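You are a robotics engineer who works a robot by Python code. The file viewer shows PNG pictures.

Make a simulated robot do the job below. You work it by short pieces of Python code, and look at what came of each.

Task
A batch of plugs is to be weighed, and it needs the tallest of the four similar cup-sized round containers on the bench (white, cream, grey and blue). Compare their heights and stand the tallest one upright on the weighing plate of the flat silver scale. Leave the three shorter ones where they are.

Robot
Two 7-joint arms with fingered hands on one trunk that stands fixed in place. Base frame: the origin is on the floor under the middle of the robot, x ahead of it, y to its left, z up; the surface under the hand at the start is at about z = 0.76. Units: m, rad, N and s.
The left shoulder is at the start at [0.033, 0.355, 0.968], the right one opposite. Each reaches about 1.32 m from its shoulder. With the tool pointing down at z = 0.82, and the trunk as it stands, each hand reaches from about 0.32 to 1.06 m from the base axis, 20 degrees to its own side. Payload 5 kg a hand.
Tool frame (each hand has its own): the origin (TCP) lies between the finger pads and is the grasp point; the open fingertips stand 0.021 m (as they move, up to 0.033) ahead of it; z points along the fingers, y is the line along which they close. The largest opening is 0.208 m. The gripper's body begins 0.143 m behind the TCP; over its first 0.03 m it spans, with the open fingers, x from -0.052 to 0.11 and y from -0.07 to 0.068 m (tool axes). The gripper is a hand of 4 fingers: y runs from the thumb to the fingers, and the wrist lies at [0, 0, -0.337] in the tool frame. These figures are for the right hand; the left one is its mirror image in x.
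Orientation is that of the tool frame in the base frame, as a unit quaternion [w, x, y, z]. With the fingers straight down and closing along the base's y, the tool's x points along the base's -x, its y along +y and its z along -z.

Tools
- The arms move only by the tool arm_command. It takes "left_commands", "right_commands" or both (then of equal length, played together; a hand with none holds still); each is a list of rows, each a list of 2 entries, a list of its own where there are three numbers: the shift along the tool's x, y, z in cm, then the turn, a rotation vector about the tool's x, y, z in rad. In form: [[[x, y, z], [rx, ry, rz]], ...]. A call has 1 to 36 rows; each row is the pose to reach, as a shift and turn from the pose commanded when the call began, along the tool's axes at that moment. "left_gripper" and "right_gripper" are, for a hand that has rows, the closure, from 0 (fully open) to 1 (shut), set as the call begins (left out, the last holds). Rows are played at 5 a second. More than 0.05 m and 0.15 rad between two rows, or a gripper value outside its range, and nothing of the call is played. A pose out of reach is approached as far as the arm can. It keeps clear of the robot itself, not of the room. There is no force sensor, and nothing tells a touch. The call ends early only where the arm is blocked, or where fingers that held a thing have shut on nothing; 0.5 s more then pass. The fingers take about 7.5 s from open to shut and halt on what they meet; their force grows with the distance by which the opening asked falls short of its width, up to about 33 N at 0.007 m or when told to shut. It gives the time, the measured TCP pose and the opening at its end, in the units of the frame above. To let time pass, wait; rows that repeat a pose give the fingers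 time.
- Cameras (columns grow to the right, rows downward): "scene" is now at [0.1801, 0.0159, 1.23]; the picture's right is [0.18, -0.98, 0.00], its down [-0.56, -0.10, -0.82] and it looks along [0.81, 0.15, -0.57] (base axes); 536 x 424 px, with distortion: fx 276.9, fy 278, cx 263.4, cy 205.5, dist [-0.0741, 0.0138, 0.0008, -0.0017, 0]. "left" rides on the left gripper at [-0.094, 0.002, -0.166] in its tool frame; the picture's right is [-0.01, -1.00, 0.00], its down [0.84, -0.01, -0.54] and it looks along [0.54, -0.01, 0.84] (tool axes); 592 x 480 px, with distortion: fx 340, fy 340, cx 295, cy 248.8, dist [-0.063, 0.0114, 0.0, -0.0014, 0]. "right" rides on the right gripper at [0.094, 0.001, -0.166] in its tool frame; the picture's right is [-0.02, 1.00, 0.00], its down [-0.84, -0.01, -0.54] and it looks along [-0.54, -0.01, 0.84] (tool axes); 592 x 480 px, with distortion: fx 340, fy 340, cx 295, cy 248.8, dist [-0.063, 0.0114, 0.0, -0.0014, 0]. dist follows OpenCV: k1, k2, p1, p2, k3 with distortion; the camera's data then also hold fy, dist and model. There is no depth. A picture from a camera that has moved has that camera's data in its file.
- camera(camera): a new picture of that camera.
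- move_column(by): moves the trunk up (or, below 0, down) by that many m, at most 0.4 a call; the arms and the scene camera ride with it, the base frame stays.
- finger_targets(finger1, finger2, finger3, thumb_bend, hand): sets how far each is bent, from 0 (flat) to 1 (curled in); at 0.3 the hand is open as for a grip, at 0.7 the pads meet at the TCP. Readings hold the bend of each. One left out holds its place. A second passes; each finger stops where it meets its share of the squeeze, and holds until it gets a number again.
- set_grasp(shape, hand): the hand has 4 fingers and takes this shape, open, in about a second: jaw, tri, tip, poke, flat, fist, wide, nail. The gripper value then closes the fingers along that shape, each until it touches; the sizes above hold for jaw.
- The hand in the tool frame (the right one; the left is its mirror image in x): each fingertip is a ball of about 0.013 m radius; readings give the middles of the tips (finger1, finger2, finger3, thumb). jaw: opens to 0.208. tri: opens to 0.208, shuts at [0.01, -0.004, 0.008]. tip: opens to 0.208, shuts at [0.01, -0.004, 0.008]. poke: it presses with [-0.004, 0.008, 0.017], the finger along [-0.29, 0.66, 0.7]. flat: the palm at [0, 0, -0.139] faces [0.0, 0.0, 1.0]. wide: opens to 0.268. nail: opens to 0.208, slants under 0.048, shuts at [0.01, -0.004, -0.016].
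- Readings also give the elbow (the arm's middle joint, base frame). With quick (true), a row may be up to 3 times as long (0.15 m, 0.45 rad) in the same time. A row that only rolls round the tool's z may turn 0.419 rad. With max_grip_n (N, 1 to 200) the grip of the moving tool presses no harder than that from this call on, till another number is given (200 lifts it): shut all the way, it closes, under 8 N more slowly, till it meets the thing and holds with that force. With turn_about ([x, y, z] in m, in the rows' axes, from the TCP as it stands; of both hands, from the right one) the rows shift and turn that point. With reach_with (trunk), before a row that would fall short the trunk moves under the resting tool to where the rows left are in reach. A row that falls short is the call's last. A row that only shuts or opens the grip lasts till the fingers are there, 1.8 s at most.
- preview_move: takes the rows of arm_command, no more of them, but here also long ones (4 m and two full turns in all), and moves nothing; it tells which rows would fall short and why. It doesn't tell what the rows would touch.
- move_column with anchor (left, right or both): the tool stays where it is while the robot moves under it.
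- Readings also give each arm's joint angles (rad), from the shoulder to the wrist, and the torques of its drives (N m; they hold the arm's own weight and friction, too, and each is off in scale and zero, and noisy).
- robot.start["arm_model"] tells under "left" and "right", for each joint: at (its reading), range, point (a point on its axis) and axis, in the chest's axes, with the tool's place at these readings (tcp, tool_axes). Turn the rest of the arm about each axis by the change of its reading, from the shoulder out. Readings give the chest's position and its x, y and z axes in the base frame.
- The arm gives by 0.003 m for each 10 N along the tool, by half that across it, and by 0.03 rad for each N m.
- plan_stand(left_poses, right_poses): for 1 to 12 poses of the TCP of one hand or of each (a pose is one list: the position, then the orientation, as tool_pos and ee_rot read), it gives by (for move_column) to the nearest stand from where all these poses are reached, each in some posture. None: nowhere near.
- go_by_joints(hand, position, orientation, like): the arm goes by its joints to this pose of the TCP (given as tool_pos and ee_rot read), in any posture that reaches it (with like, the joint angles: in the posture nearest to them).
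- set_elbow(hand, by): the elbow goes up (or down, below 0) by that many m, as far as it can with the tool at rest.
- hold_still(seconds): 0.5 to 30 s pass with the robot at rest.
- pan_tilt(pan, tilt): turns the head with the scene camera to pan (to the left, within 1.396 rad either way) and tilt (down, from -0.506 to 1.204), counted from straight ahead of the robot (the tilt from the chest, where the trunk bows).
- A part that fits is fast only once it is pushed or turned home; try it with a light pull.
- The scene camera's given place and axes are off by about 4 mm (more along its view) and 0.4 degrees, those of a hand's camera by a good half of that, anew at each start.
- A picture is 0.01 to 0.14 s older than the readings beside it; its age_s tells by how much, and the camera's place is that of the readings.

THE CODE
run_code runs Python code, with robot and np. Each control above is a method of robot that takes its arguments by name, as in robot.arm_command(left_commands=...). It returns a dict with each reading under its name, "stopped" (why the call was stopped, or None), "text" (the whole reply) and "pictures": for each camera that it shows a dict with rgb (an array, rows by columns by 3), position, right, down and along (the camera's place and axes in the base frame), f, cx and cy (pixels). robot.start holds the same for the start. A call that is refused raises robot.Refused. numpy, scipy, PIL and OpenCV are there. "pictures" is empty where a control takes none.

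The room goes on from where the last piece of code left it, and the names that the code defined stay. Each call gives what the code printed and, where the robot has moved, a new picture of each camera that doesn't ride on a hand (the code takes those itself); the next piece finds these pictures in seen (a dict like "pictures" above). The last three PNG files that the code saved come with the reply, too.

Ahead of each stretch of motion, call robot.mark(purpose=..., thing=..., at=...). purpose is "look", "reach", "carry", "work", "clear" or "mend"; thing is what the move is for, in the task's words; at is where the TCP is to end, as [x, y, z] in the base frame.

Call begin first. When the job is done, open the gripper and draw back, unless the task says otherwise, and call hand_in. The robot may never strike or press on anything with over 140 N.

Request:
begin()

```text
The code runs in /workdir/runs/start0.
time: 0.0
left_tool_pos: [0.7064, 0.3072, 0.9964]
left_ee_rot: [0.0, -0.037, 0.999, 0.0]
left_width: 0.2079
left_shape: jaw
left_bend: [0.3, 0.3, 0.3, 0.3]
left_fingertips: [[-0.0292, 0.1173, 0.0092], [0.0291, 0.1167, 0.0079], [0.0296, -0.1175, 0.0086], [-0.0289, -0.1168, 0.0084]]
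left_joint angles: [1.995, 0.644, -1.381, 1.503, 1.866, -1.993, 2.595]
left_joint torques: [67.86, -3.4, 18.6, -11.9, -0.02, -0.24, -0.17]
left_elbow: [0.4279, 0.634, 1.1335]
right_tool_pos: [0.6483, -0.1868, 1.0312]
right_ee_rot: [0.001, -0.036, 0.999, 0.0]
right_width: 0.2078
right_shape: jaw
right_bend: [0.3, 0.3, 0.3, 0.3]
right_fingertips: [[0.029, 0.1159, 0.0098], [-0.0292, 0.1159, 0.0088], [-0.0294, -0.1155, 0.0086], [0.0294, -0.1172, 0.0088]]
right_joint angles: [2.138, 0.51, -1.485, 1.546, -1.107, 1.902, 2.634]
right_joint torques: [58.02, -1.13, 26.6, -11.03, -0.06, 0.03, 0.14]
right_elbow: [0.4344, -0.5707, 1.2001]
trunk travel left (down, up): [-0.347, 0.274]
chest position: [0.0116, -0.0007, 0.9691]
chest axes: [[0.9988, 0.0, -0.0499], [0.0, 1.0, 0.0], [0.0499, 0.0, 0.9988]]
head pan, tilt: [0.18, 0.607]
at 0 s; pictures: scene
```

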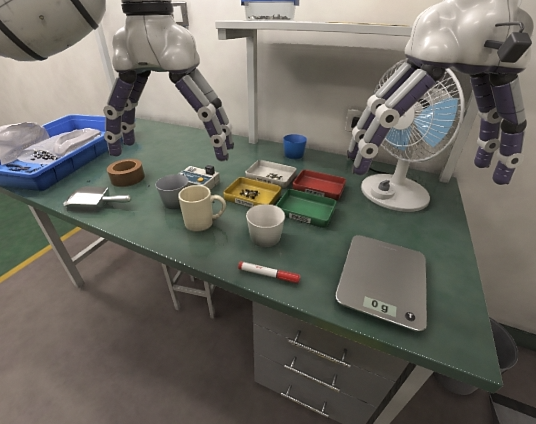

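```python
from PIL import Image
import cv2
print(robot.start.keys())
P={}
for c in ['scene','left','right']:
    r=robot.camera(camera=c)
    p=r['pictures'][c]; P[c]=p
    print(c,{k:v for k,v in p.items() if k!='rgb'})
    im=Image.fromarray(p['rgb']); im.resize((im.width*2,im.height*2),Image.LANCZOS).save(f'{c}.png')
print(robot.start['arm_model'])
```

```text
dict_keys(['stopped', 'text', 'time', 'left_tool_pos', 'left_ee_rot', 'left_width', 'left_shape', 'left_bend', 'left_fingertips', 'left_joint angles', 'left_joint torques', 'left_elbow', 'right_tool_pos', 'right_ee_rot', 'right_width', 'right_shape', 'right_bend', 'right_fingertips', 'right_joint angles', 'right_joint torques', 'right_elbow', 'trunk travel left (down, up)', 'chest position', 'chest axes', 'head pan, tilt', 'pictures', 'arm_model'])
scene {'position': array([0.1801, 0.0159, 1.23  ]), 'right': array([ 0.1781, -0.984 ,  0.    ]), 'down': array([-0.5612, -0.1016, -0.8215]), 'along': array([ 0.8083,  0.1463, -0.5703]), 'f': 276.9, 'cx': 263.4, 'cy': 205.5, 'fy': 278.0, 'dist': array([-0.0741,  0.0138,  0.0008, -0.0017,  0.    ]), 'model': 'radial', 'age_s': 0.036}
left {'position': array([0.8008, 0.314 , 1.1611]), 'right': array([ 8.87e-02, -9.96e-01,  6.00e-04]), 'down': array([-0.8394, -0.0744,  0.5383]), 'along': array([-0.5362, -0.0482, -0.8427]), 'f': 340.0, 'cx': 295.0, 'cy': 248.8, 'fy': 340.0, 'dist': array([-0.063 ,  0.0114,  0.    , -0.0014,  0.    ]), 'model': 'radial', 'age_s': 0.031}
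right {'position': array([ 0.555 , -0.194 ,  1.1974]), 'right': array([-5.920e-02,  9.982e-01, -5.000e-04]), 'down': array([0.8413, 0.0502, 0.5383]), 'along': array([ 0.5374,  0.0315, -0.8428]), 'f': 340.0, 'cx': 295.0, 'cy': 248.8, 'fy': 340.0, 'dist': array([-0.063 ,  0.0114,  0.    , -0.0014,  0.    ]), 'model': 'radial', 'age_s': 0.017}
{'left': {'at': [1.99474, 0.6442, -1.38125, 1.5029, 1.86541, -1.99282, 2.59565], 'range': [[-1.15192, 2.96706], [-0.40143, 2.56563], [-2.56563, 2.56563], [0.03491, 2.51327], [-2.86234, 2.86234], [-2.00713, 2.00713], [-3.00197, 3.00197]], 'point': [[0.02, 0.2686, 0.0], [0.02, 0.3553, 0.0], [0.1315, 0.4471, 0.0503], [0.4085, 0.6322, 0.183], [0.511, 0.5446, 0.2597], [0.6736, 0.3071, 0.3991], [0.6764, 0.3071, 0.3442]], 'axis': [[0.0, -1.0, 0.0], [-0.4113, 0.0, 0.9115], [-0.7288, -0.6006, -0.3288], [0.5071, -0.1507, -0.8486], [-0.5085, 0.7427, -0.4357], [-0.8132, -0.5806, -0.0406], [-0.05, 0.0001, 0.9988]], 'slides': [False, False, False, False, False, False, False], 'tcp': [0.6905, 0.307, 0.0624], 'tool_axes': [[-0.9961, -0.0735, -0.0498], [-0.0734, 0.9973, -0.0038], [0.05, -0.0001, -0.9988]]}, 'right': {'at': [2.13838, 0.50929, -1.4851, 1.54584, -1.10602, 1.90189, 2.6337], 'range': [[-1.15192, 2.96706], [-0.40143, 2.56563], [-2.56563, 2.56563], [0.03491, 2.51327], [-2.86234, 2.86234], [-2.00713, 2.00713], [-3.00197, 3.00197]], 'point': [[0.02, -0.2686, 0.0], [0.02, -0.3553, 0.0], [0.1326, -0.4299, 0.0717], [0.4087, -0.5714, 0.2515], [0.4932, -0.4613, 0.3206], [0.6154, -0.187, 0.4309], [0.6182, -0.187, 0.376]], 'axis': [[0.0, -1.0, 0.0], [0.5375, 0.0, -0.8432], [0.7362, -0.4875, 0.4693], [-0.5707, -0.0747, 0.8177], [0.3819, 0.8574, 0.3449], [-0.9056, 0.4216, -0.0454], [0.0502, 0.0002, -0.9987]], 'slides': [False, False, False, False, False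, False, False], 'tcp': [0.6323, -0.187, 0.0942], 'tool_axes': [[-0.9961, -0.0727, -0.0501], [-0.0726, 0.9974, -0.0034], [0.0502, 0.0002, -0.9987]]}}
at 0 s; pictures: scene.png, left.png, right.png
```

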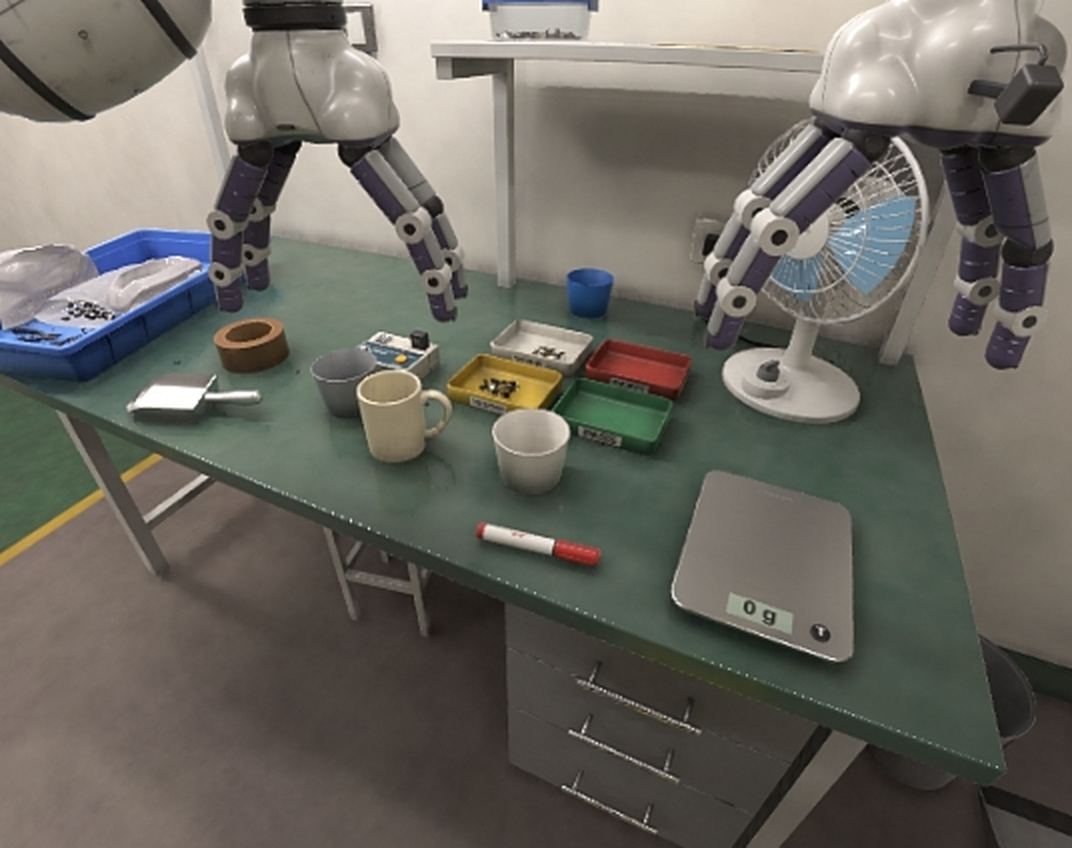

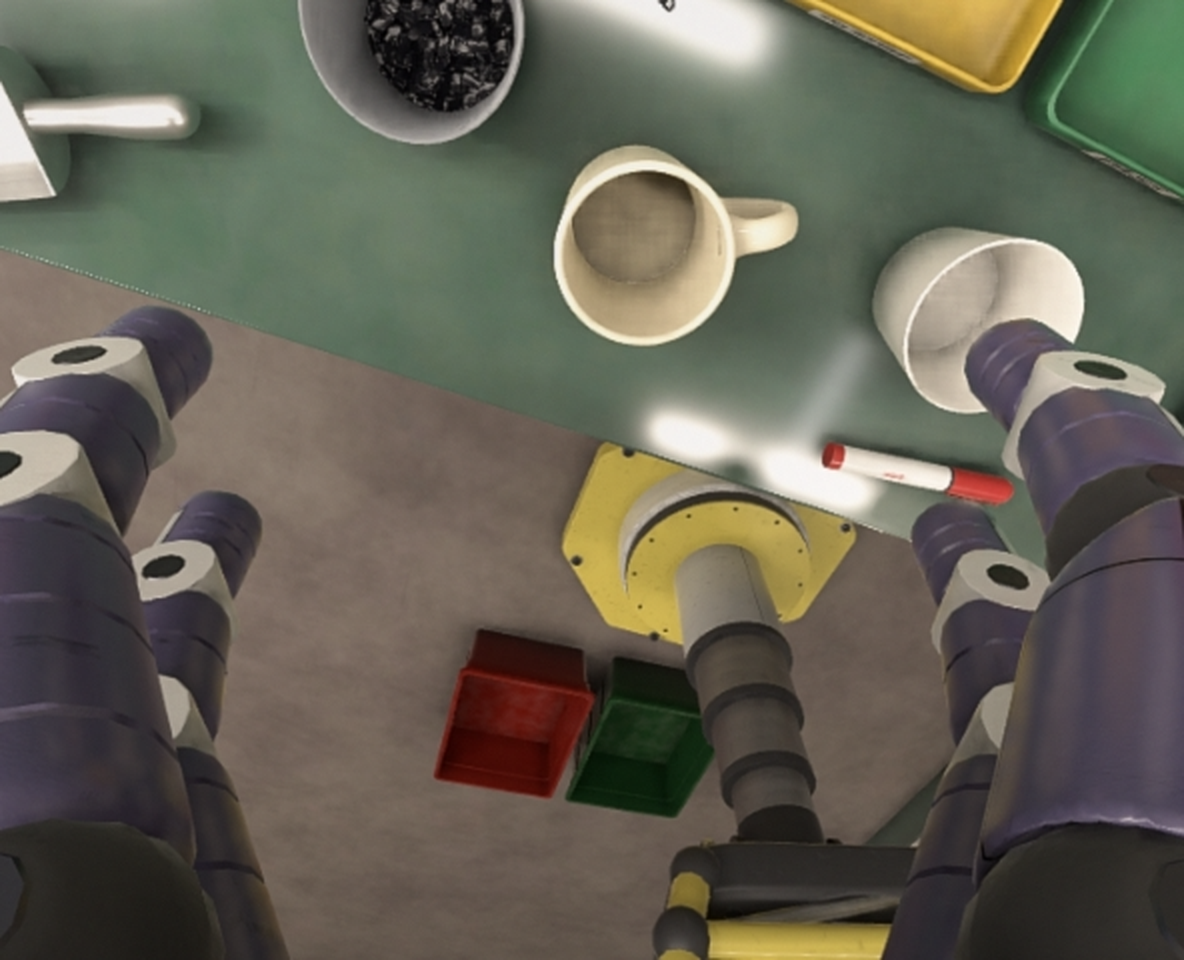

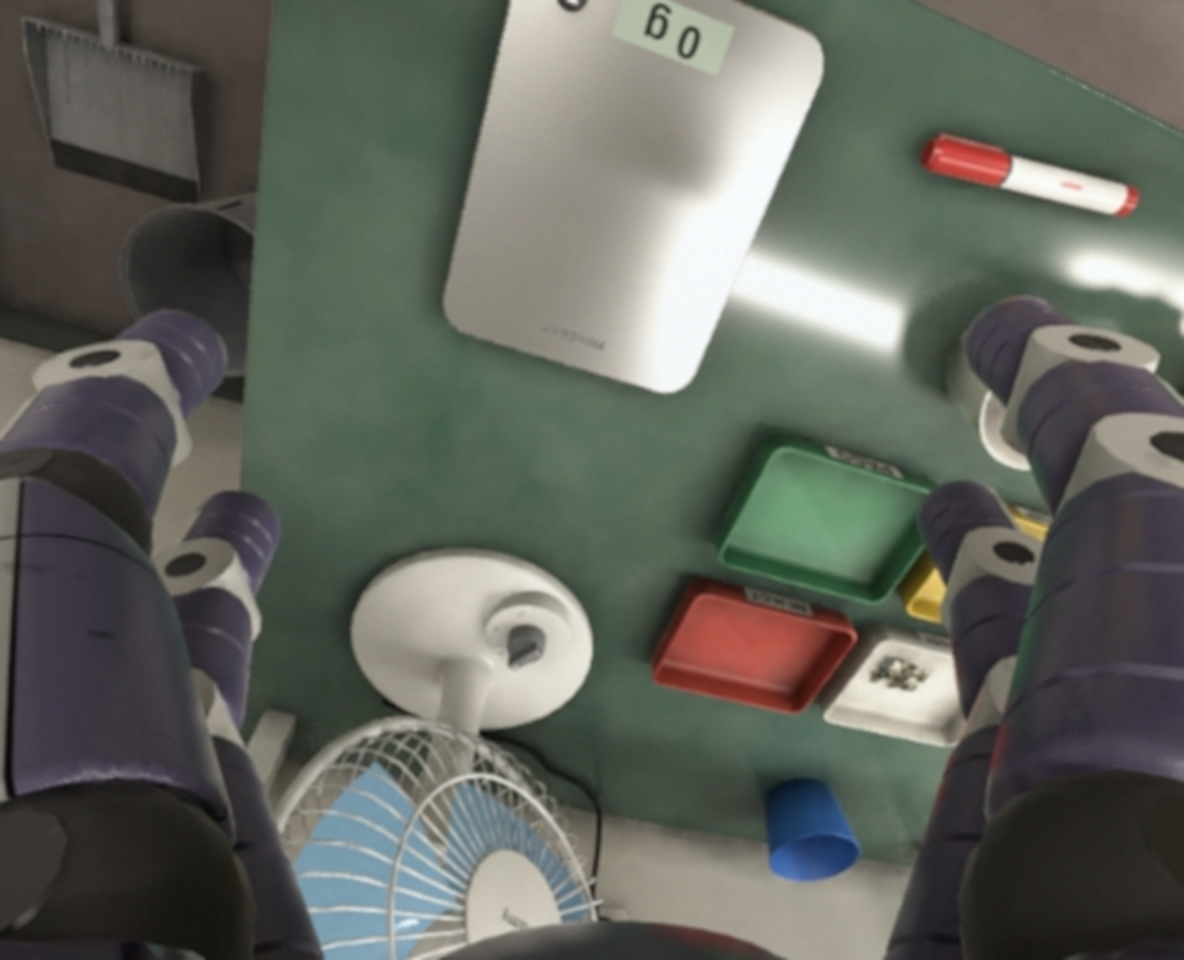

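```python
def avg(c,n=6):
    ps=[robot.camera(camera=c)['pictures'][c] for _ in range(n)]
    p=dict(ps[-1]); p['rgb']=np.mean([q['rgb'] for q in ps],0).round().astype(np.uint8); return p
for c in P: P[c]=avg(c)
def KD(p): return np.array([[p['f'],0,p['cx']],[0,p.get('fy',p['f']),p['cy']],[0,0,1.]]),np.array(p['dist'],float)
def Rm(p): return np.array([p['right'],p['down'],p['along']],float)
def proj(p,X):
    X=np.atleast_2d(np.array(X,float)); K,D=KD(p)
    Y=(X-p['position'])@Rm(p).T
    return cv2.projectPoints(Y,np.zeros(3),np.zeros(3),K,D)[0][:,0]
def ray(p,uv):
    K,D=KD(p); uv=np.array(uv,float).reshape(-1,1,2)
    n=cv2.undistortPointsIter(uv,K,D,None,None,(3,50,1e-9))[:,0]
    d=np.c_[n,np.ones(len(n))]@Rm(p); return d/np.linalg.norm(d,axis=1,keepdims=True)
def onz(p,uv,z):
    d=ray(p,uv); return p['position']+d*((z-p['position'][2])/d[:,2])[:,None]
def tri(obs):
    A=np.zeros((3,3));b=np.zeros(3)
    for p,uv in obs:
        d=ray(p,uv)[0];M=np.eye(3)-np.outer(d,d);A+=M;b+=M@p['position']
    X=np.linalg.solve(A,b); return X,[proj(p,X)[0]-uv for p,uv in obs]
from PIL import ImageDraw
def crop(p,box,s,name,curves=(),grid=10):
    im=Image.fromarray(p['rgb']).crop(box); im=im.resize((im.width*s,im.height*s),Image.BICUBIC)
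    d=ImageDraw.Draw(im)
    if grid:
        for x in range(-(-box[0]//grid)*grid,box[2],grid):
            X=(x-box[0]+.5)*s; d.line([(X,0),(X,8)],fill='yellow'); d.text((X+2,8),str(x),fill='yellow')
        for y in range(-(-box[1]//grid)*grid,box[3],grid):
            Y=(y-box[1]+.5)*s; d.line([(0,Y),(8,Y)],fill='yellow'); d.text((10,Y-4),str(y),fill='yellow')
    for c in curves:
        uv=(proj(p,c)-box[:2]+.5)*s
        for u,v in uv: d.ellipse([u-1,v-1,u+1,v+1],fill='red')
    if name: im.save(name)
    return im
crop(P['scene'],(145,160,295,255),8,'a.png')
crop(P['scene'],(270,120,320,170),16,'b.png')
crop(P['right'],(370,380,440,450),12,'c.png')
```

```text
at 0 s; pictures: a.png, b.png, c.png
```

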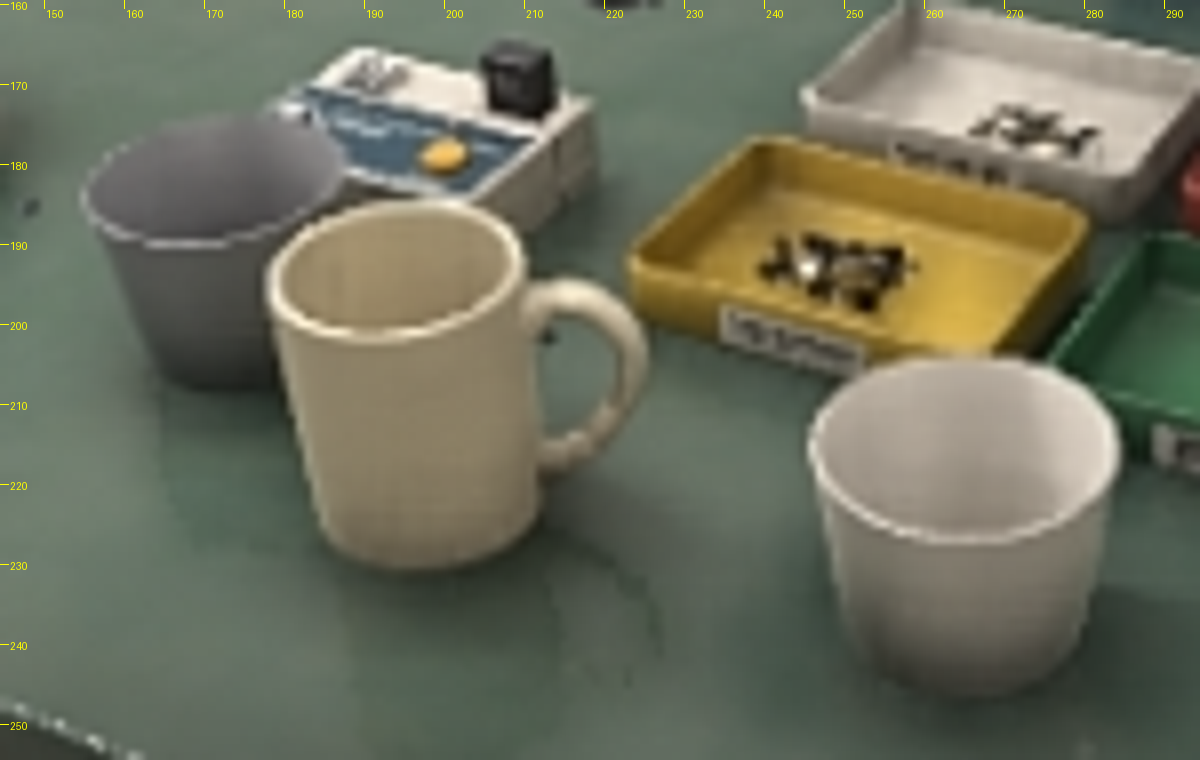

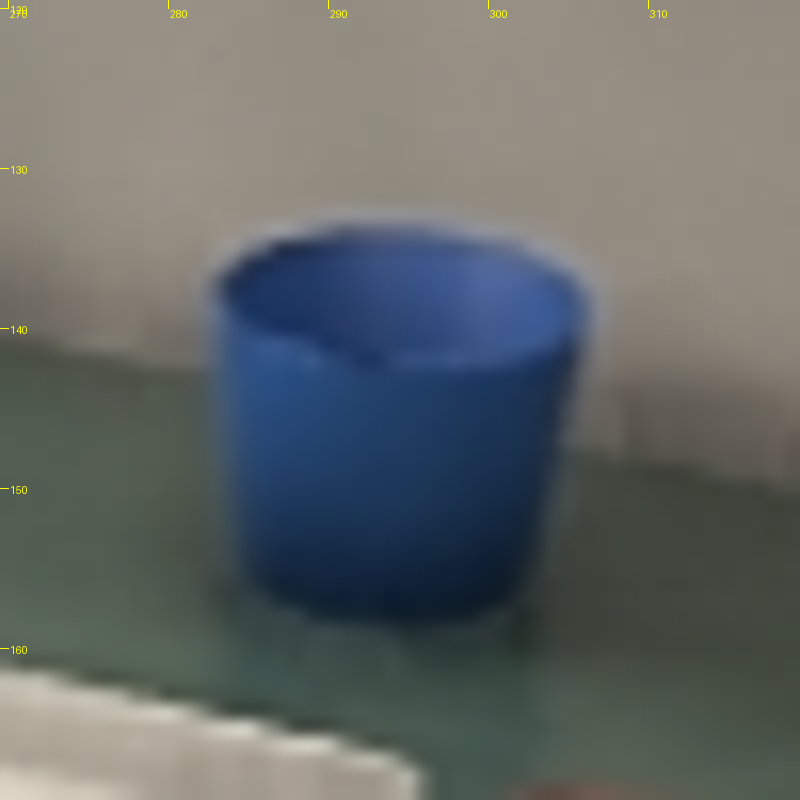

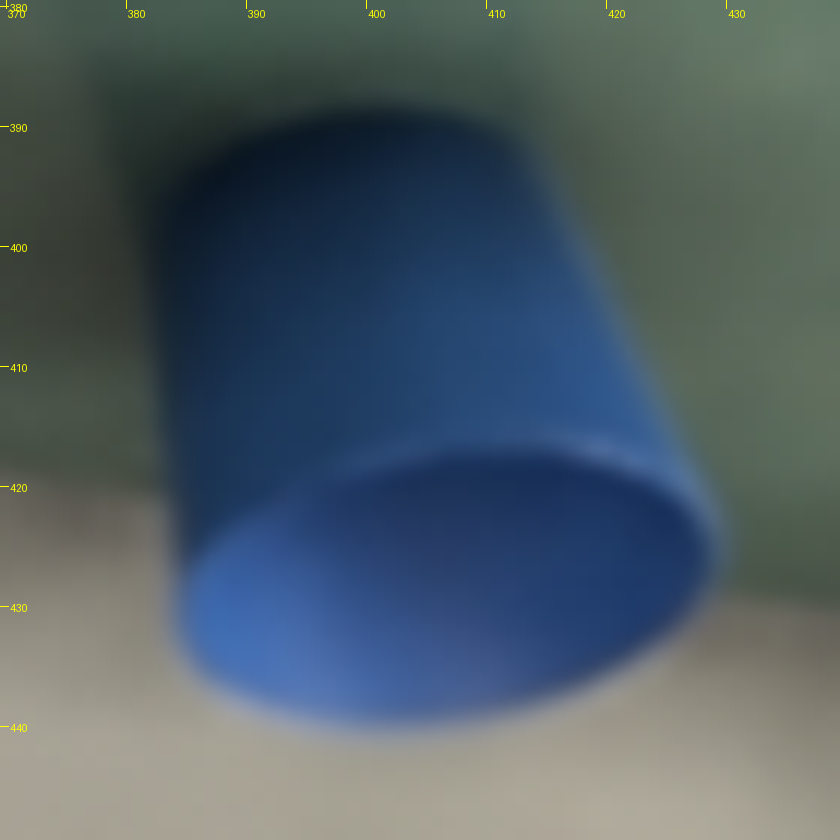

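```python
from scipy.optimize import least_squares
def un(pts,box,s): return np.array(pts,float)/s-.5+np.array(box[:2])
A=lambda pts:un(pts,(145,160),8); B=lambda pts:un(pts,(270,120),16); C=lambda pts:un(pts,(370,380),12); H=lambda pts:un(pts,(0,0),2)
th=np.linspace(0,2*np.pi,720)
def circ(x,y,z,r,th=th): return np.c_[x+r*np.cos(th),y+r*np.sin(th),z+0*th]
def res(p,c,pts):
    uv=proj(p,c); return np.linalg.norm(uv[None]-pts[:,None],axis=2).min(1)
def res2(p,x,y,z,r,pts):
    X=onz(p,pts,z); d=X[:,:2]-[x,y]; n=np.linalg.norm(d,axis=1)
    return np.sign(n-r)*res(p,circ(x,y,z,r),pts)
rims={
'cream':[('scene',A([(267,285),(290,240),(345,208),(420,198),(485,212),(524,262),(500,305),(440,335),(370,343),(300,326)])),('left',H([(554,250),(575,190),(640,160),(705,185),(736,250),(710,315),(643,345),(580,318)]))],
'white':[('scene',A([(808,448),(840,390),(900,362),(970,354),(1060,375),(1120,448),(1080,512),(965,543),(860,515)])),('left',H([(903,345),(925,285),(975,245),(1025,238),(1070,260),(1084,303),(965,412),(920,392)]))],
'grey':[('scene',A([(81,198),(110,155),(170,122),(240,112),(310,125),(347,160),(260,235),(180,247),(110,233)])),('left',H([(299,10),(312,65),(350,115),(420,142),(480,122),(515,75),(525,25)]))],
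'blue':[('scene',B([(213,290),(270,242),(380,224),(500,242),(570,275),(593,310),(550,355),(440,368),(320,355),(240,325)])),('right',C([(172,610),(220,530),(320,470),(480,437),(620,447),(700,490),(728,550),(680,630),(560,700),(400,730),(250,705)]))]}
fit={}
for k,obs in rims.items():
    X0=onz(P[obs[0][0]],obs[0][1],0.84).mean(0)
    s=least_squares(lambda v:np.concatenate([res2(P[c],*v,pts) for c,pts in obs]),[*X0,.04],x_scale=.01,diff_step=1e-4)
    fit[k]=s.x; print(k,s.x.round(4),np.abs(s.fun).mean().round(2))
bases={'cream':[('scene',A([(325,540),(360,565),(420,573),(480,560),(530,528)])),('left',H([(600,157),(635,146),(670,155)]))],
'white':[('scene',A([(880,668),(920,690),(970,697),(1030,683),(1070,650)])),('left',H([(874,305),(885,268),(915,238),(885,340)]))],
'grey':[('scene',A([(165,372),(200,388),(240,391),(275,385)]))],
'blue':[('scene',B([(250,590),(300,615),(390,627),(470,620),(520,595)])),('right',C([(170,200),(250,130),(370,102),(470,115),(525,150)]))]}
for k,obs in bases.items():
    x,y=fit[k][:2]
    s=least_squares(lambda v:np.concatenate([res2(P[c],x,y,*v,pts) for c,pts in obs]),[.76,.033],x_scale=.01,diff_step=1e-4)
    print(k,'base',s.x.round(4),np.abs(s.fun).mean().round(2))
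print('pen',tri([(P['scene'],H([(480,531)])[0]),(P['left'],H([(828,456)])[0]),(P['right'],H([(1134,202)])[0])]))
print('pen',tri([(P['scene'],H([(600,557)])[0]),(P['left'],H([(1012,491)])[0]),(P['right'],H([(925,153)])[0])]))
for a,b in [((729,592),(733,27)),((793,611),(627,-8)),((725,613),(717,74)),((790,634),(613,35))]: pass
print('disp',tri([(P['scene'],H([(730,592)])[0]),(P['right'],H([(717,74)])[0])]))
print('disp',tri([(P['scene'],H([(793,611)])[0]),(P['right'],H([(613,35)])[0])]))
print('disp',tri([(P['scene'],H([(725,613)])[0]),(P['right'],H([(733,27)])[0])]))
crop(P['scene'],(325,225,440,340),8,'a.png')
crop(P['left'],(265,60,410,185),7,'b.png',[circ(*fit['cream'])[::10]])
```

```text
cream [0.7333 0.2855 0.8591 0.0396] 1.38
white [0.7106 0.102  0.8321 0.0459] 1.02
grey [0.8142 0.3883 0.8334 0.0458] 1.48
blue [1.2    0.0691 0.8334 0.0464] 1.03
cream base [0.7651 0.0374] 1.51
white base [0.7626 0.0361] 1.1
grey base [0.7754 0.0491] 0.2
blue base [0.7632 0.0346] 0.87
pen (array([0.59621933, 0.14120302, 0.76859828]), [array([1.90143921, 0.06721449]), array([-3.07549898,  1.24023761]), array([0.29764468, 1.42669013])])
pen (array([0.58211291, 0.00417919, 0.76894918]), [array([2.87011247, 0.23392514]), array([-3.56437848,  0.58999951]), array([2.06368339, 2.23726067])])
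disp (array([ 0.55162715, -0.12379526,  0.77479226]), [array([1.35110666, 0.90519317]), array([2.23696461, 1.71728014])])
disp (array([ 0.53721175, -0.18149697,  0.77697652]), [array([1.21556248, 0.65947787]), array([1.92516731, 1.41786094])])
disp (array([ 0.52918467, -0.1177112 ,  0.77032797]), [array([1.40926532, 0.95084502]), array([2.29608352, 1.80102569])])
at 0 s; pictures: a.png, b.png
```

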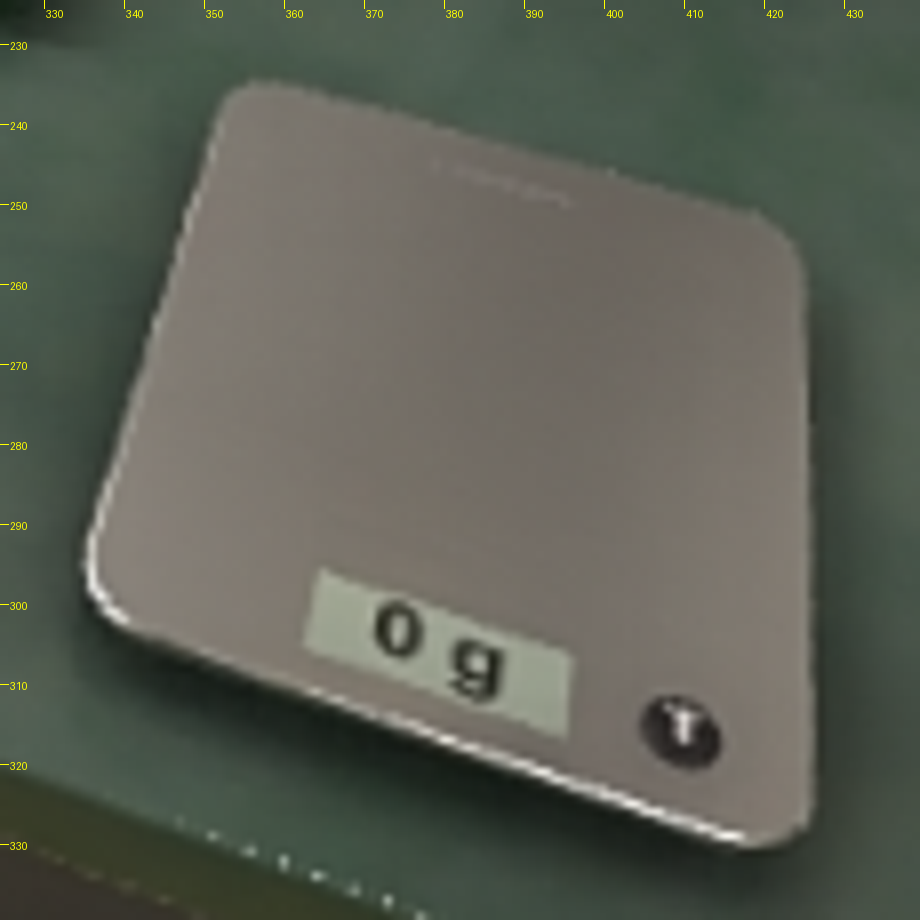

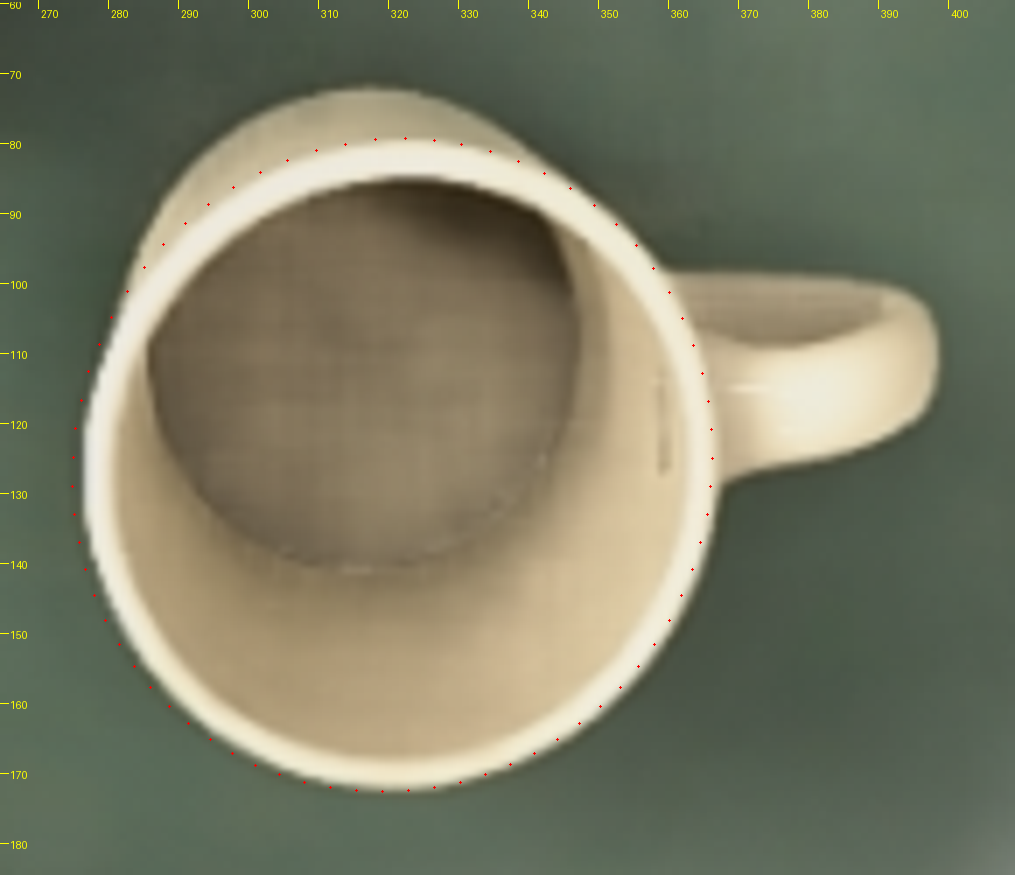

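```python
from scipy.spatial.transform import Rotation as Rot, Slerp
S=lambda pts:un(pts,(325,225),8)
def adj(p,v):
    q=dict(p); R=Rot.from_rotvec(v[3:6]).as_matrix()
    q['position']=p['position']+v[:3]
    for k in ['right','down','along']: q[k]=R@p[k]
    return q
pts=[[('scene',H([(478,531)])[0]),('left',H([(826,456)])[0]),('right',H([(1136,202)])[0])],
[('scene',H([(601,557)])[0]),('left',H([(1012,491)])[0]),('right',H([(924,153)])[0])],
[('scene',S([(319,567)])[0]),('right',H([(717,75)])[0])],
[('scene',S([(574,654)])[0]),('right',H([(612,35)])[0])],
[('scene',S([(303,645)])[0]),('right',H([(734,27)])[0])]]
X0=[tri([(P[c],uv) for c,uv in o])[0] for o in pts]
cams=['scene','left','right']; names=list(rims)
def res3(p,x,y,z,r,pts):
    X=onz(p,pts,z); a=np.arctan2(X[:,1]-y,X[:,0]-x)
    u=proj(p,circ(x,y,z,r,a)); t=proj(p,circ(x,y,z,r,a+1e-3))-u; t/=np.linalg.norm(t,axis=1,keepdims=True)
    e=pts-u; return e[:,0]*t[:,1]-e[:,1]*t[:,0]
def F(v):
    Q={c:adj(P[c],v[6*i:6*i+6]) for i,c in enumerate(cams)}
    out=[v[:3]/.004,v[3:6]/.007,v[6:9]/.0025,v[9:12]/.004,v[12:15]/.0025,v[15:18]/.004]
    for i,k in enumerate(names):
        w=v[18+5*i:23+5*i]
        for c,p_ in rims[k]: out.append(res3(Q[c],w[0],w[1],w[2],w[3]+(v[39] if c=='scene' else 0),p_)/.6)
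        for c,p_ in bases[k]: out.append(res3(Q[c],w[0],w[1],v[38],w[4],p_)/1.)
    for i,o in enumerate(pts):
        for c,uv in o: out.append((proj(Q[c],v[40+3*i:43+3*i])[0]-uv)/.7)
    return np.concatenate(out)
v0=np.r_[np.zeros(18),np.concatenate([np.r_[fit[k],.036] for k in names]),.762,0,np.concatenate(X0)]
s=least_squares(F,v0,x_scale=.01); v=s.x
print(v[:18].reshape(3,6).round(4),np.sqrt((s.fun**2).mean()))
for i,k in enumerate(names): print(k,v[18+5*i:23+5*i].round(4),'h',(v[20+5*i]-v[38]).round(4))
print('table',v[38],v[39]); print(v[40:].reshape(-1,3).round(4))
Q={c:adj(P[c],v[6*i:6*i+6]) for i,c in enumerate(cams)}; V=v.copy()
mug=v[18:22].copy()
L=lambda pts:un(pts,(265,60),7)
h=onz(Q['left'],L([(820,402)]),.846)[0]; h2=onz(Q['left'],L([(938,350)]),.82)[0]
print('handle',h,h2,np.degrees(np.arctan2(*(h-mug[:3])[[1,0]])),np.degrees(np.arctan2(*(h2-mug[:3])[[1,0]])))
cs=onz(Q['scene'],S([(232,70),(803,222),(815,868),(72,607)]),v[48]); print(cs.round(3),cs.mean(0))
print('tare',onz(Q['scene'],S([(682,732)]),v[48]))
print('fan hub',tri([(Q['scene'],H([(815,232)])[0]),(Q['right'],H([(515,915)])[0])]))
```

```text
[[ 0.002  -0.0017 -0.0016 -0.0063  0.0053 -0.0047]
 [-0.001   0.0014  0.0004  0.005  -0.0008 -0.0009]
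 [ 0.0003 -0.0007  0.0002 -0.0017 -0.0017  0.    ]] 0.5152561701528232
cream [0.7313 0.2871 0.8521 0.0402 0.0378] h 0.0932
white [0.7083 0.1006 0.8258 0.0465 0.0383] h 0.0668
grey [0.8141 0.3924 0.8271 0.0467 0.0366] h 0.0681
blue [1.2066 0.0695 0.8297 0.0461 0.0345] h 0.0707
table 0.7589628624099185 0.00038365150916770777
[[ 0.5957  0.1416  0.7654]
 [ 0.5813  0.0011  0.765 ]
 [ 0.5516 -0.1274  0.7731]
 [ 0.5367 -0.1858  0.7722]
 [ 0.5288 -0.1215  0.7718]]
handle [0.74524244 0.2343411  0.846     ] [0.74917185 0.2129597  0.82      ] -75.20167308227116 -76.45097520828821
[[ 0.741 -0.121  0.773]
 [ 0.7   -0.286  0.773]
 [ 0.486 -0.23   0.773]
 [ 0.53  -0.066  0.773]] [ 0.61440567 -0.17581109  0.77310879]
tare [[ 0.51717162 -0.2077747   0.77310879]]
fan hub (array([ 0.88946137, -0.21297955,  1.03707727]), [array([-0.70741855, -1.49324962]), array([-1.90697289, -4.08158848])])
at 0 s; pictures: none, as the robot has not moved
```

```python
def q2R(q): return Rot.from_quat([q[1],q[2],q[3],q[0]])
def R2q(R): x,y,z,w=R.as_quat(); return [w,x,y,z]
def down(phi):
    a=np.radians(phi); y=np.array([np.cos(a),np.sin(a),0]); z=np.array([0,0,-1.]); return Rot.from_matrix(np.c_[np.cross(y,z),y,z])
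cmd={h:(np.array(robot.start[h+'_tool_pos']),q2R(robot.start[h+'_ee_rot'])) for h in ['left','right']}
def rows(h,poses):
    p0,R0=cmd[h]
    return [[(R0.inv().apply(np.array(p)-p0)*100).tolist(),(R0.inv()*R).as_rotvec().tolist()] for p,R in poses]
def ease(n): t=np.arange(1,n+1)/n; return t*t*(3-2*t)
def line(h,p,R,n):
    p0,R0=cmd[h]; sl=Slerp([0,1],Rot.concatenate([R0,R]))
    return [(p0+(np.array(p)-p0)*s,sl(s)) for s in ease(n)]
def show(r,hs=('left',)):
    print('stopped',r['stopped'],'t',r['time'])
    for h in hs:
        for k in ['tool_pos','ee_rot','width','bend','fingertips','joint angles','joint torques','elbow']: print(h,k,r[h+'_'+k])
Rg=down(2)
way=[([.731,.287,.91],Rg),([.731,.287,.83],Rg),([.731,.287,.95],Rg),([.68,.05,.95],Rg),([.63,-.18,.93],Rg),([.63,-.18,.845],Rg),([.63,-.18,.98],Rg)]
Rr=Rot.from_euler('z',-20,degrees=True)*cmd['right'][1]
r=robot.preview_move(left_commands=rows('left',way),right_commands=rows('right',[([.54,-.52,1.03],Rr)]*len(way)))
print(r['text'])
```

```text
every row is in reach
left fingertips at the last pose, as now bent (base frame): [[0.747, -0.205, 0.972], [0.745, -0.147, 0.972], [0.511, -0.155, 0.972], [0.513, -0.213, 0.972]]
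right fingertips at the last pose, as now bent (base frame): [[0.545, -0.401, 1.021], [0.6, -0.416, 1.021], [0.537, -0.64, 1.021], [0.481, -0.625, 1.022]]
at 0 s; pictures: scene
```

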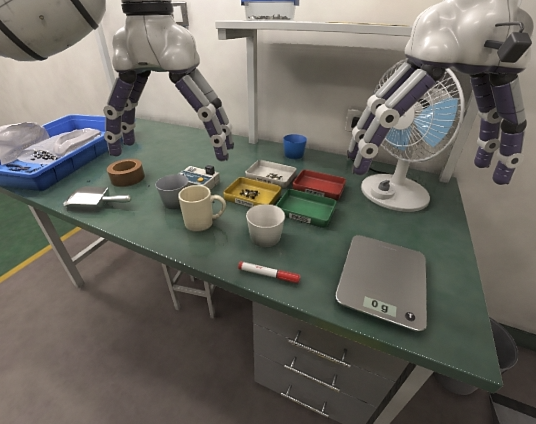

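```python
def go(left=None,right=None,**kw):
    a={}
    if left: a['left_commands']=rows('left',left)
    if right: a['right_commands']=rows('right',right)
    r=robot.arm_command(**a,**kw)
    for h,w in (('left',left),('right',right)):
        if w: cmd[h]=(np.array(w[-1][0],float),w[-1][1]) if not r['stopped'] else (np.array(r[h+'_tool_pos']),q2R(r[h+'_ee_rot']))
    return r
robot.mark(purpose='reach',thing='cream mug, the tallest container',at=[.731,.287,.825])
r=go(left=line('left',[.731,.287,.905],Rg,18),right=line('right',[.54,-.51,1.03],Rr,18),left_gripper=.48)
show(r,('left','right'))
pl=avg('left',3)
crop(pl,(0,0,592,480),2,'left.png',[circ(*V[18+5*i:22+5*i])[::12] for i in range(3)],grid=50)
```

```text
stopped None t 4.0
left tool_pos [0.7302, 0.2874, 0.9046]
left ee_rot [0.001, 0.694, 0.72, -0.001]
left width 0.1087
left bend [0.49, 0.49, 0.49, 0.49]
left fingertips [[-0.029, 0.0667, 0.0093], [0.0289, 0.0672, 0.0093], [0.0284, -0.0666, 0.0085], [-0.0291, -0.067, 0.0088]]
left joint angles [1.974, 0.649, -1.539, 1.552, 1.857, -1.815, 0.977]
left joint torques [69.57, -3.69, 20.66, -10.72, 0.21, -0.11, -0.37]
left elbow [0.4338, 0.6357, 1.1154]
right tool_pos [0.54, -0.5107, 1.0315]
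right ee_rot [0.001, 0.136, 0.991, 0.003]
right width 0.2078
right bend [0.3, 0.3, 0.3, 0.3]
right fingertips [[0.029, 0.1159, 0.0098], [-0.0292, 0.1159, 0.0088], [-0.0294, -0.1155, 0.0086], [0.0294, -0.1172, 0.0088]]
right joint angles [2.555, 1.073, -1.916, 1.806, -1.025, 1.936, 2.604]
right joint torques [37.93, -36.49, 24.7, -12.1, -0.17, 0.06, 0.22]
right elbow [0.207, -0.7837, 1.1818]
at 4 s; pictures: scene, left.png
```

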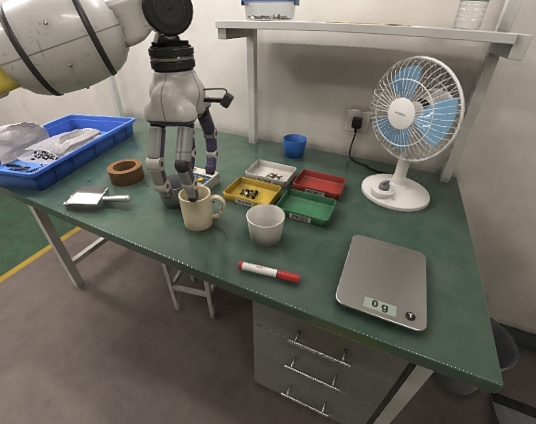

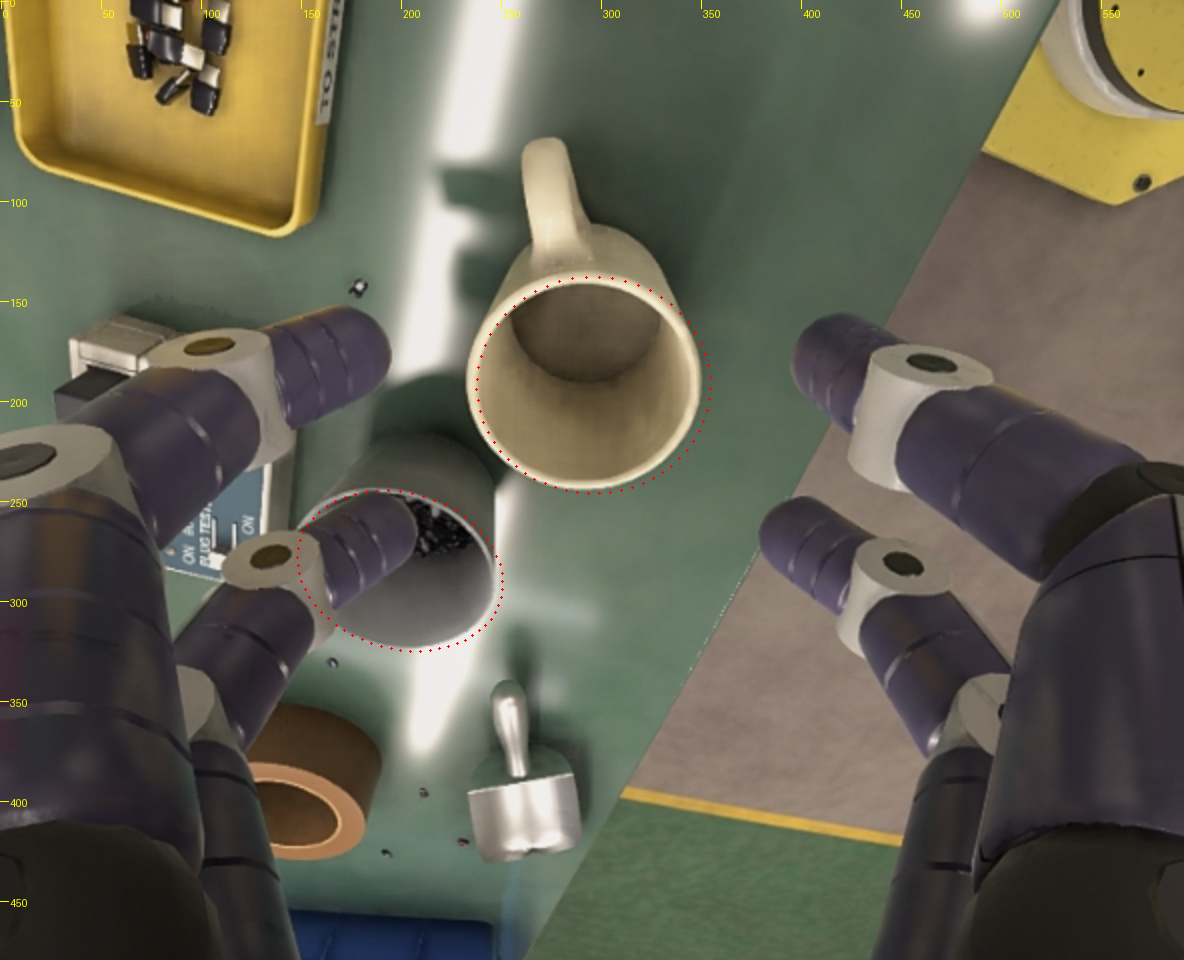

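```python
pl1=pl
robot.mark(purpose='reach',thing='cream mug, the tallest container',at=[.732,.287,.823])
r=go(left=line('left',[.732,.287,.823],Rg,7))
show(r)
if not r['stopped']:
    r=go(left=[cmd['left']],left_gripper=1.0,max_grip_n=22)
    show(r)
pl2=avg('left',3); rg=r
crop(pl2,(0,0,592,480),2,'left.png',[circ(*V[18+5*i:22+5*i])[::12] for i in range(3)],grid=50)
crop(avg('scene',3),(135,130,295,255),7,'a.png')
```

```text
stopped None t 5.9
left tool_pos [0.7306, 0.2868, 0.8237]
left ee_rot [0.001, 0.694, 0.72, -0.001]
left width 0.1087
left bend [0.49, 0.49, 0.49, 0.49]
left fingertips [[-0.029, 0.0667, 0.0093], [0.0289, 0.0672, 0.0093], [0.0284, -0.0666, 0.0085], [-0.0291, -0.067, 0.0088]]
left joint angles [1.89, 0.681, -1.571, 1.625, 1.794, -1.726, 0.998]
left joint torques [69.27, -1.6, 21.48, -8.27, 0.04, -0.31, -0.5]
left elbow [0.4375, 0.647, 1.0791]
stopped None t 9.3
left tool_pos [0.7303, 0.2867, 0.8236]
left ee_rot [0.001, 0.694, 0.72, -0.001]
left width 0.0515
left bend [0.6, 0.61, 0.61, 0.6]
left fingertips [[-0.0285, 0.0395, 0.0084], [0.0287, 0.0374, 0.0076], [0.0293, -0.0358, 0.0075], [-0.0308, -0.0373, 0.0086]]
left joint angles [1.89, 0.681, -1.571, 1.625, 1.794, -1.726, 0.998]
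left joint torques [70.77, -2.8, 22.97, -10.81, 0.03, -0.31, -0.33]
left elbow [0.4375, 0.647, 1.0791]
at 9 s; pictures: scene, left.png, a.png
```

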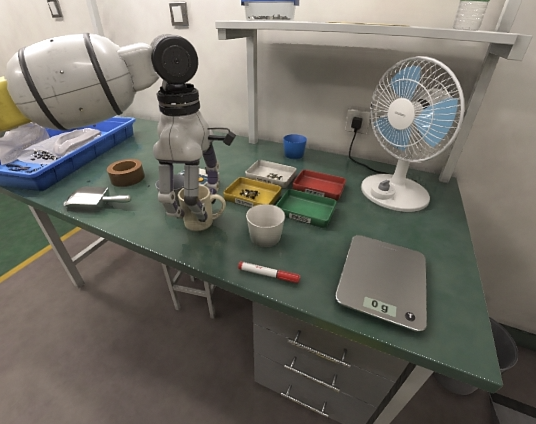

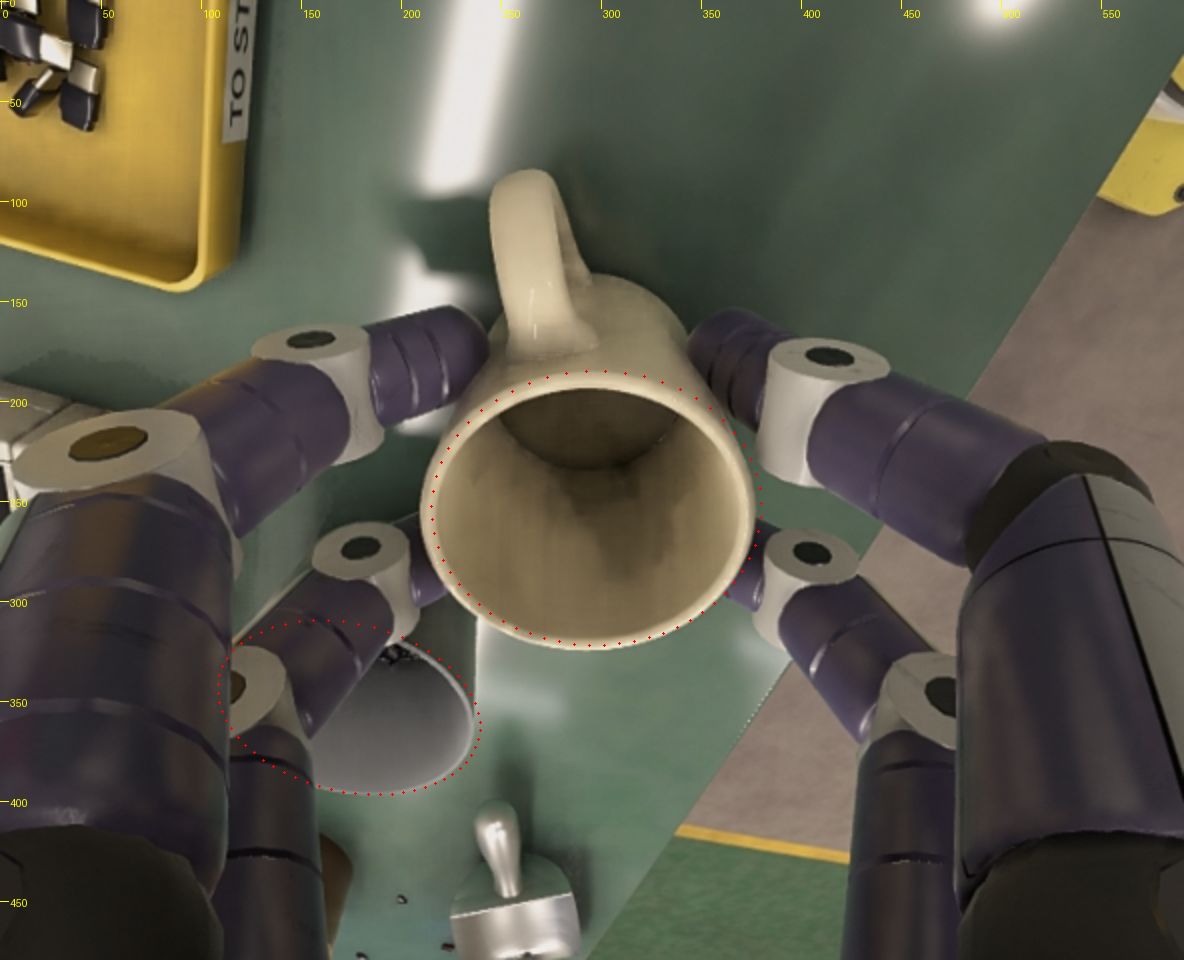

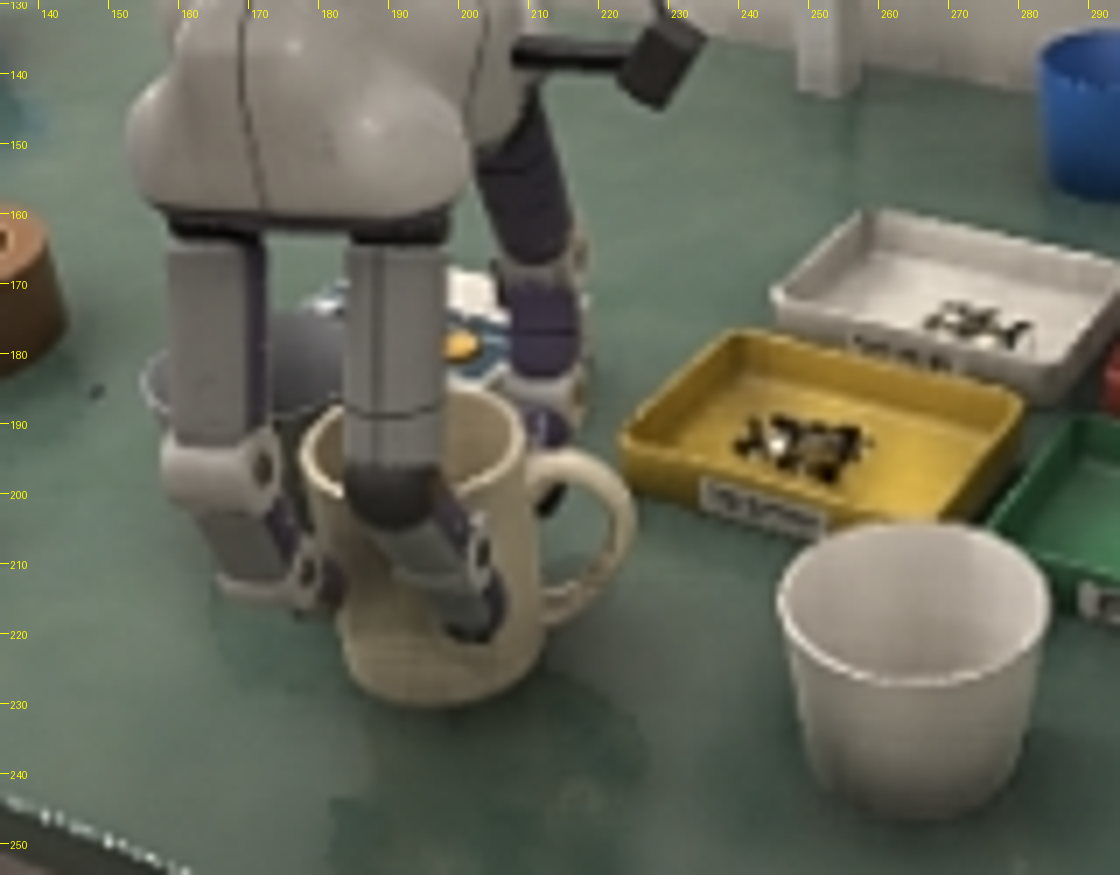

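```python
from math import comb
def bez(ctrl,n):
    ctrl=np.array(ctrl,float); m=len(ctrl)-1; t=np.linspace(0,1,500)
    c=sum(comb(m,i)*(t**i*(1-t)**(m-i))[:,None]*ctrl[i] for i in range(m+1))
    s=np.r_[0,np.cumsum(np.linalg.norm(np.diff(c,axis=0),axis=1))]; s/=s[-1]
    return np.c_[[np.interp(ease(n),s,c[:,k]) for k in range(3)]].T
robot.mark(purpose='carry',thing='cream mug, the tallest container',at=[.63,-.18,.837])
w=bez([cmd['left'][0],[.732,.287,.89],[.726,.262,.925]],8)
r=go(left=[(p,Rg) for p in w]); show(r)
pl3=avg('left',3)
d=np.array(r['left_tool_pos'])-rg['left_tool_pos']
crop(pl3,(0,0,592,480),2,'left.png',[circ(*mug)[::12]+d],grid=50)
crop(avg('scene',3),(135,110,295,255),6,'a.png')
```

```text
stopped None t 11.9
left tool_pos [0.7252, 0.262, 0.9259]
left ee_rot [0.001, 0.694, 0.72, -0.001]
left width 0.0515
left bend [0.6, 0.61, 0.61, 0.6]
left fingertips [[-0.0285, 0.0395, 0.0084], [0.0287, 0.0374, 0.0076], [0.0293, -0.0358, 0.0075], [-0.0308, -0.0373, 0.0086]]
left joint angles [1.988, 0.607, -1.52, 1.532, 1.873, -1.834, 1.011]
left joint torques [71.55, -1.25, 20.43, -10.74, 0.16, -0.16, -0.55]
left elbow [0.4414, 0.6156, 1.1288]
at 12 s; pictures: scene, left.png, a.png
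```

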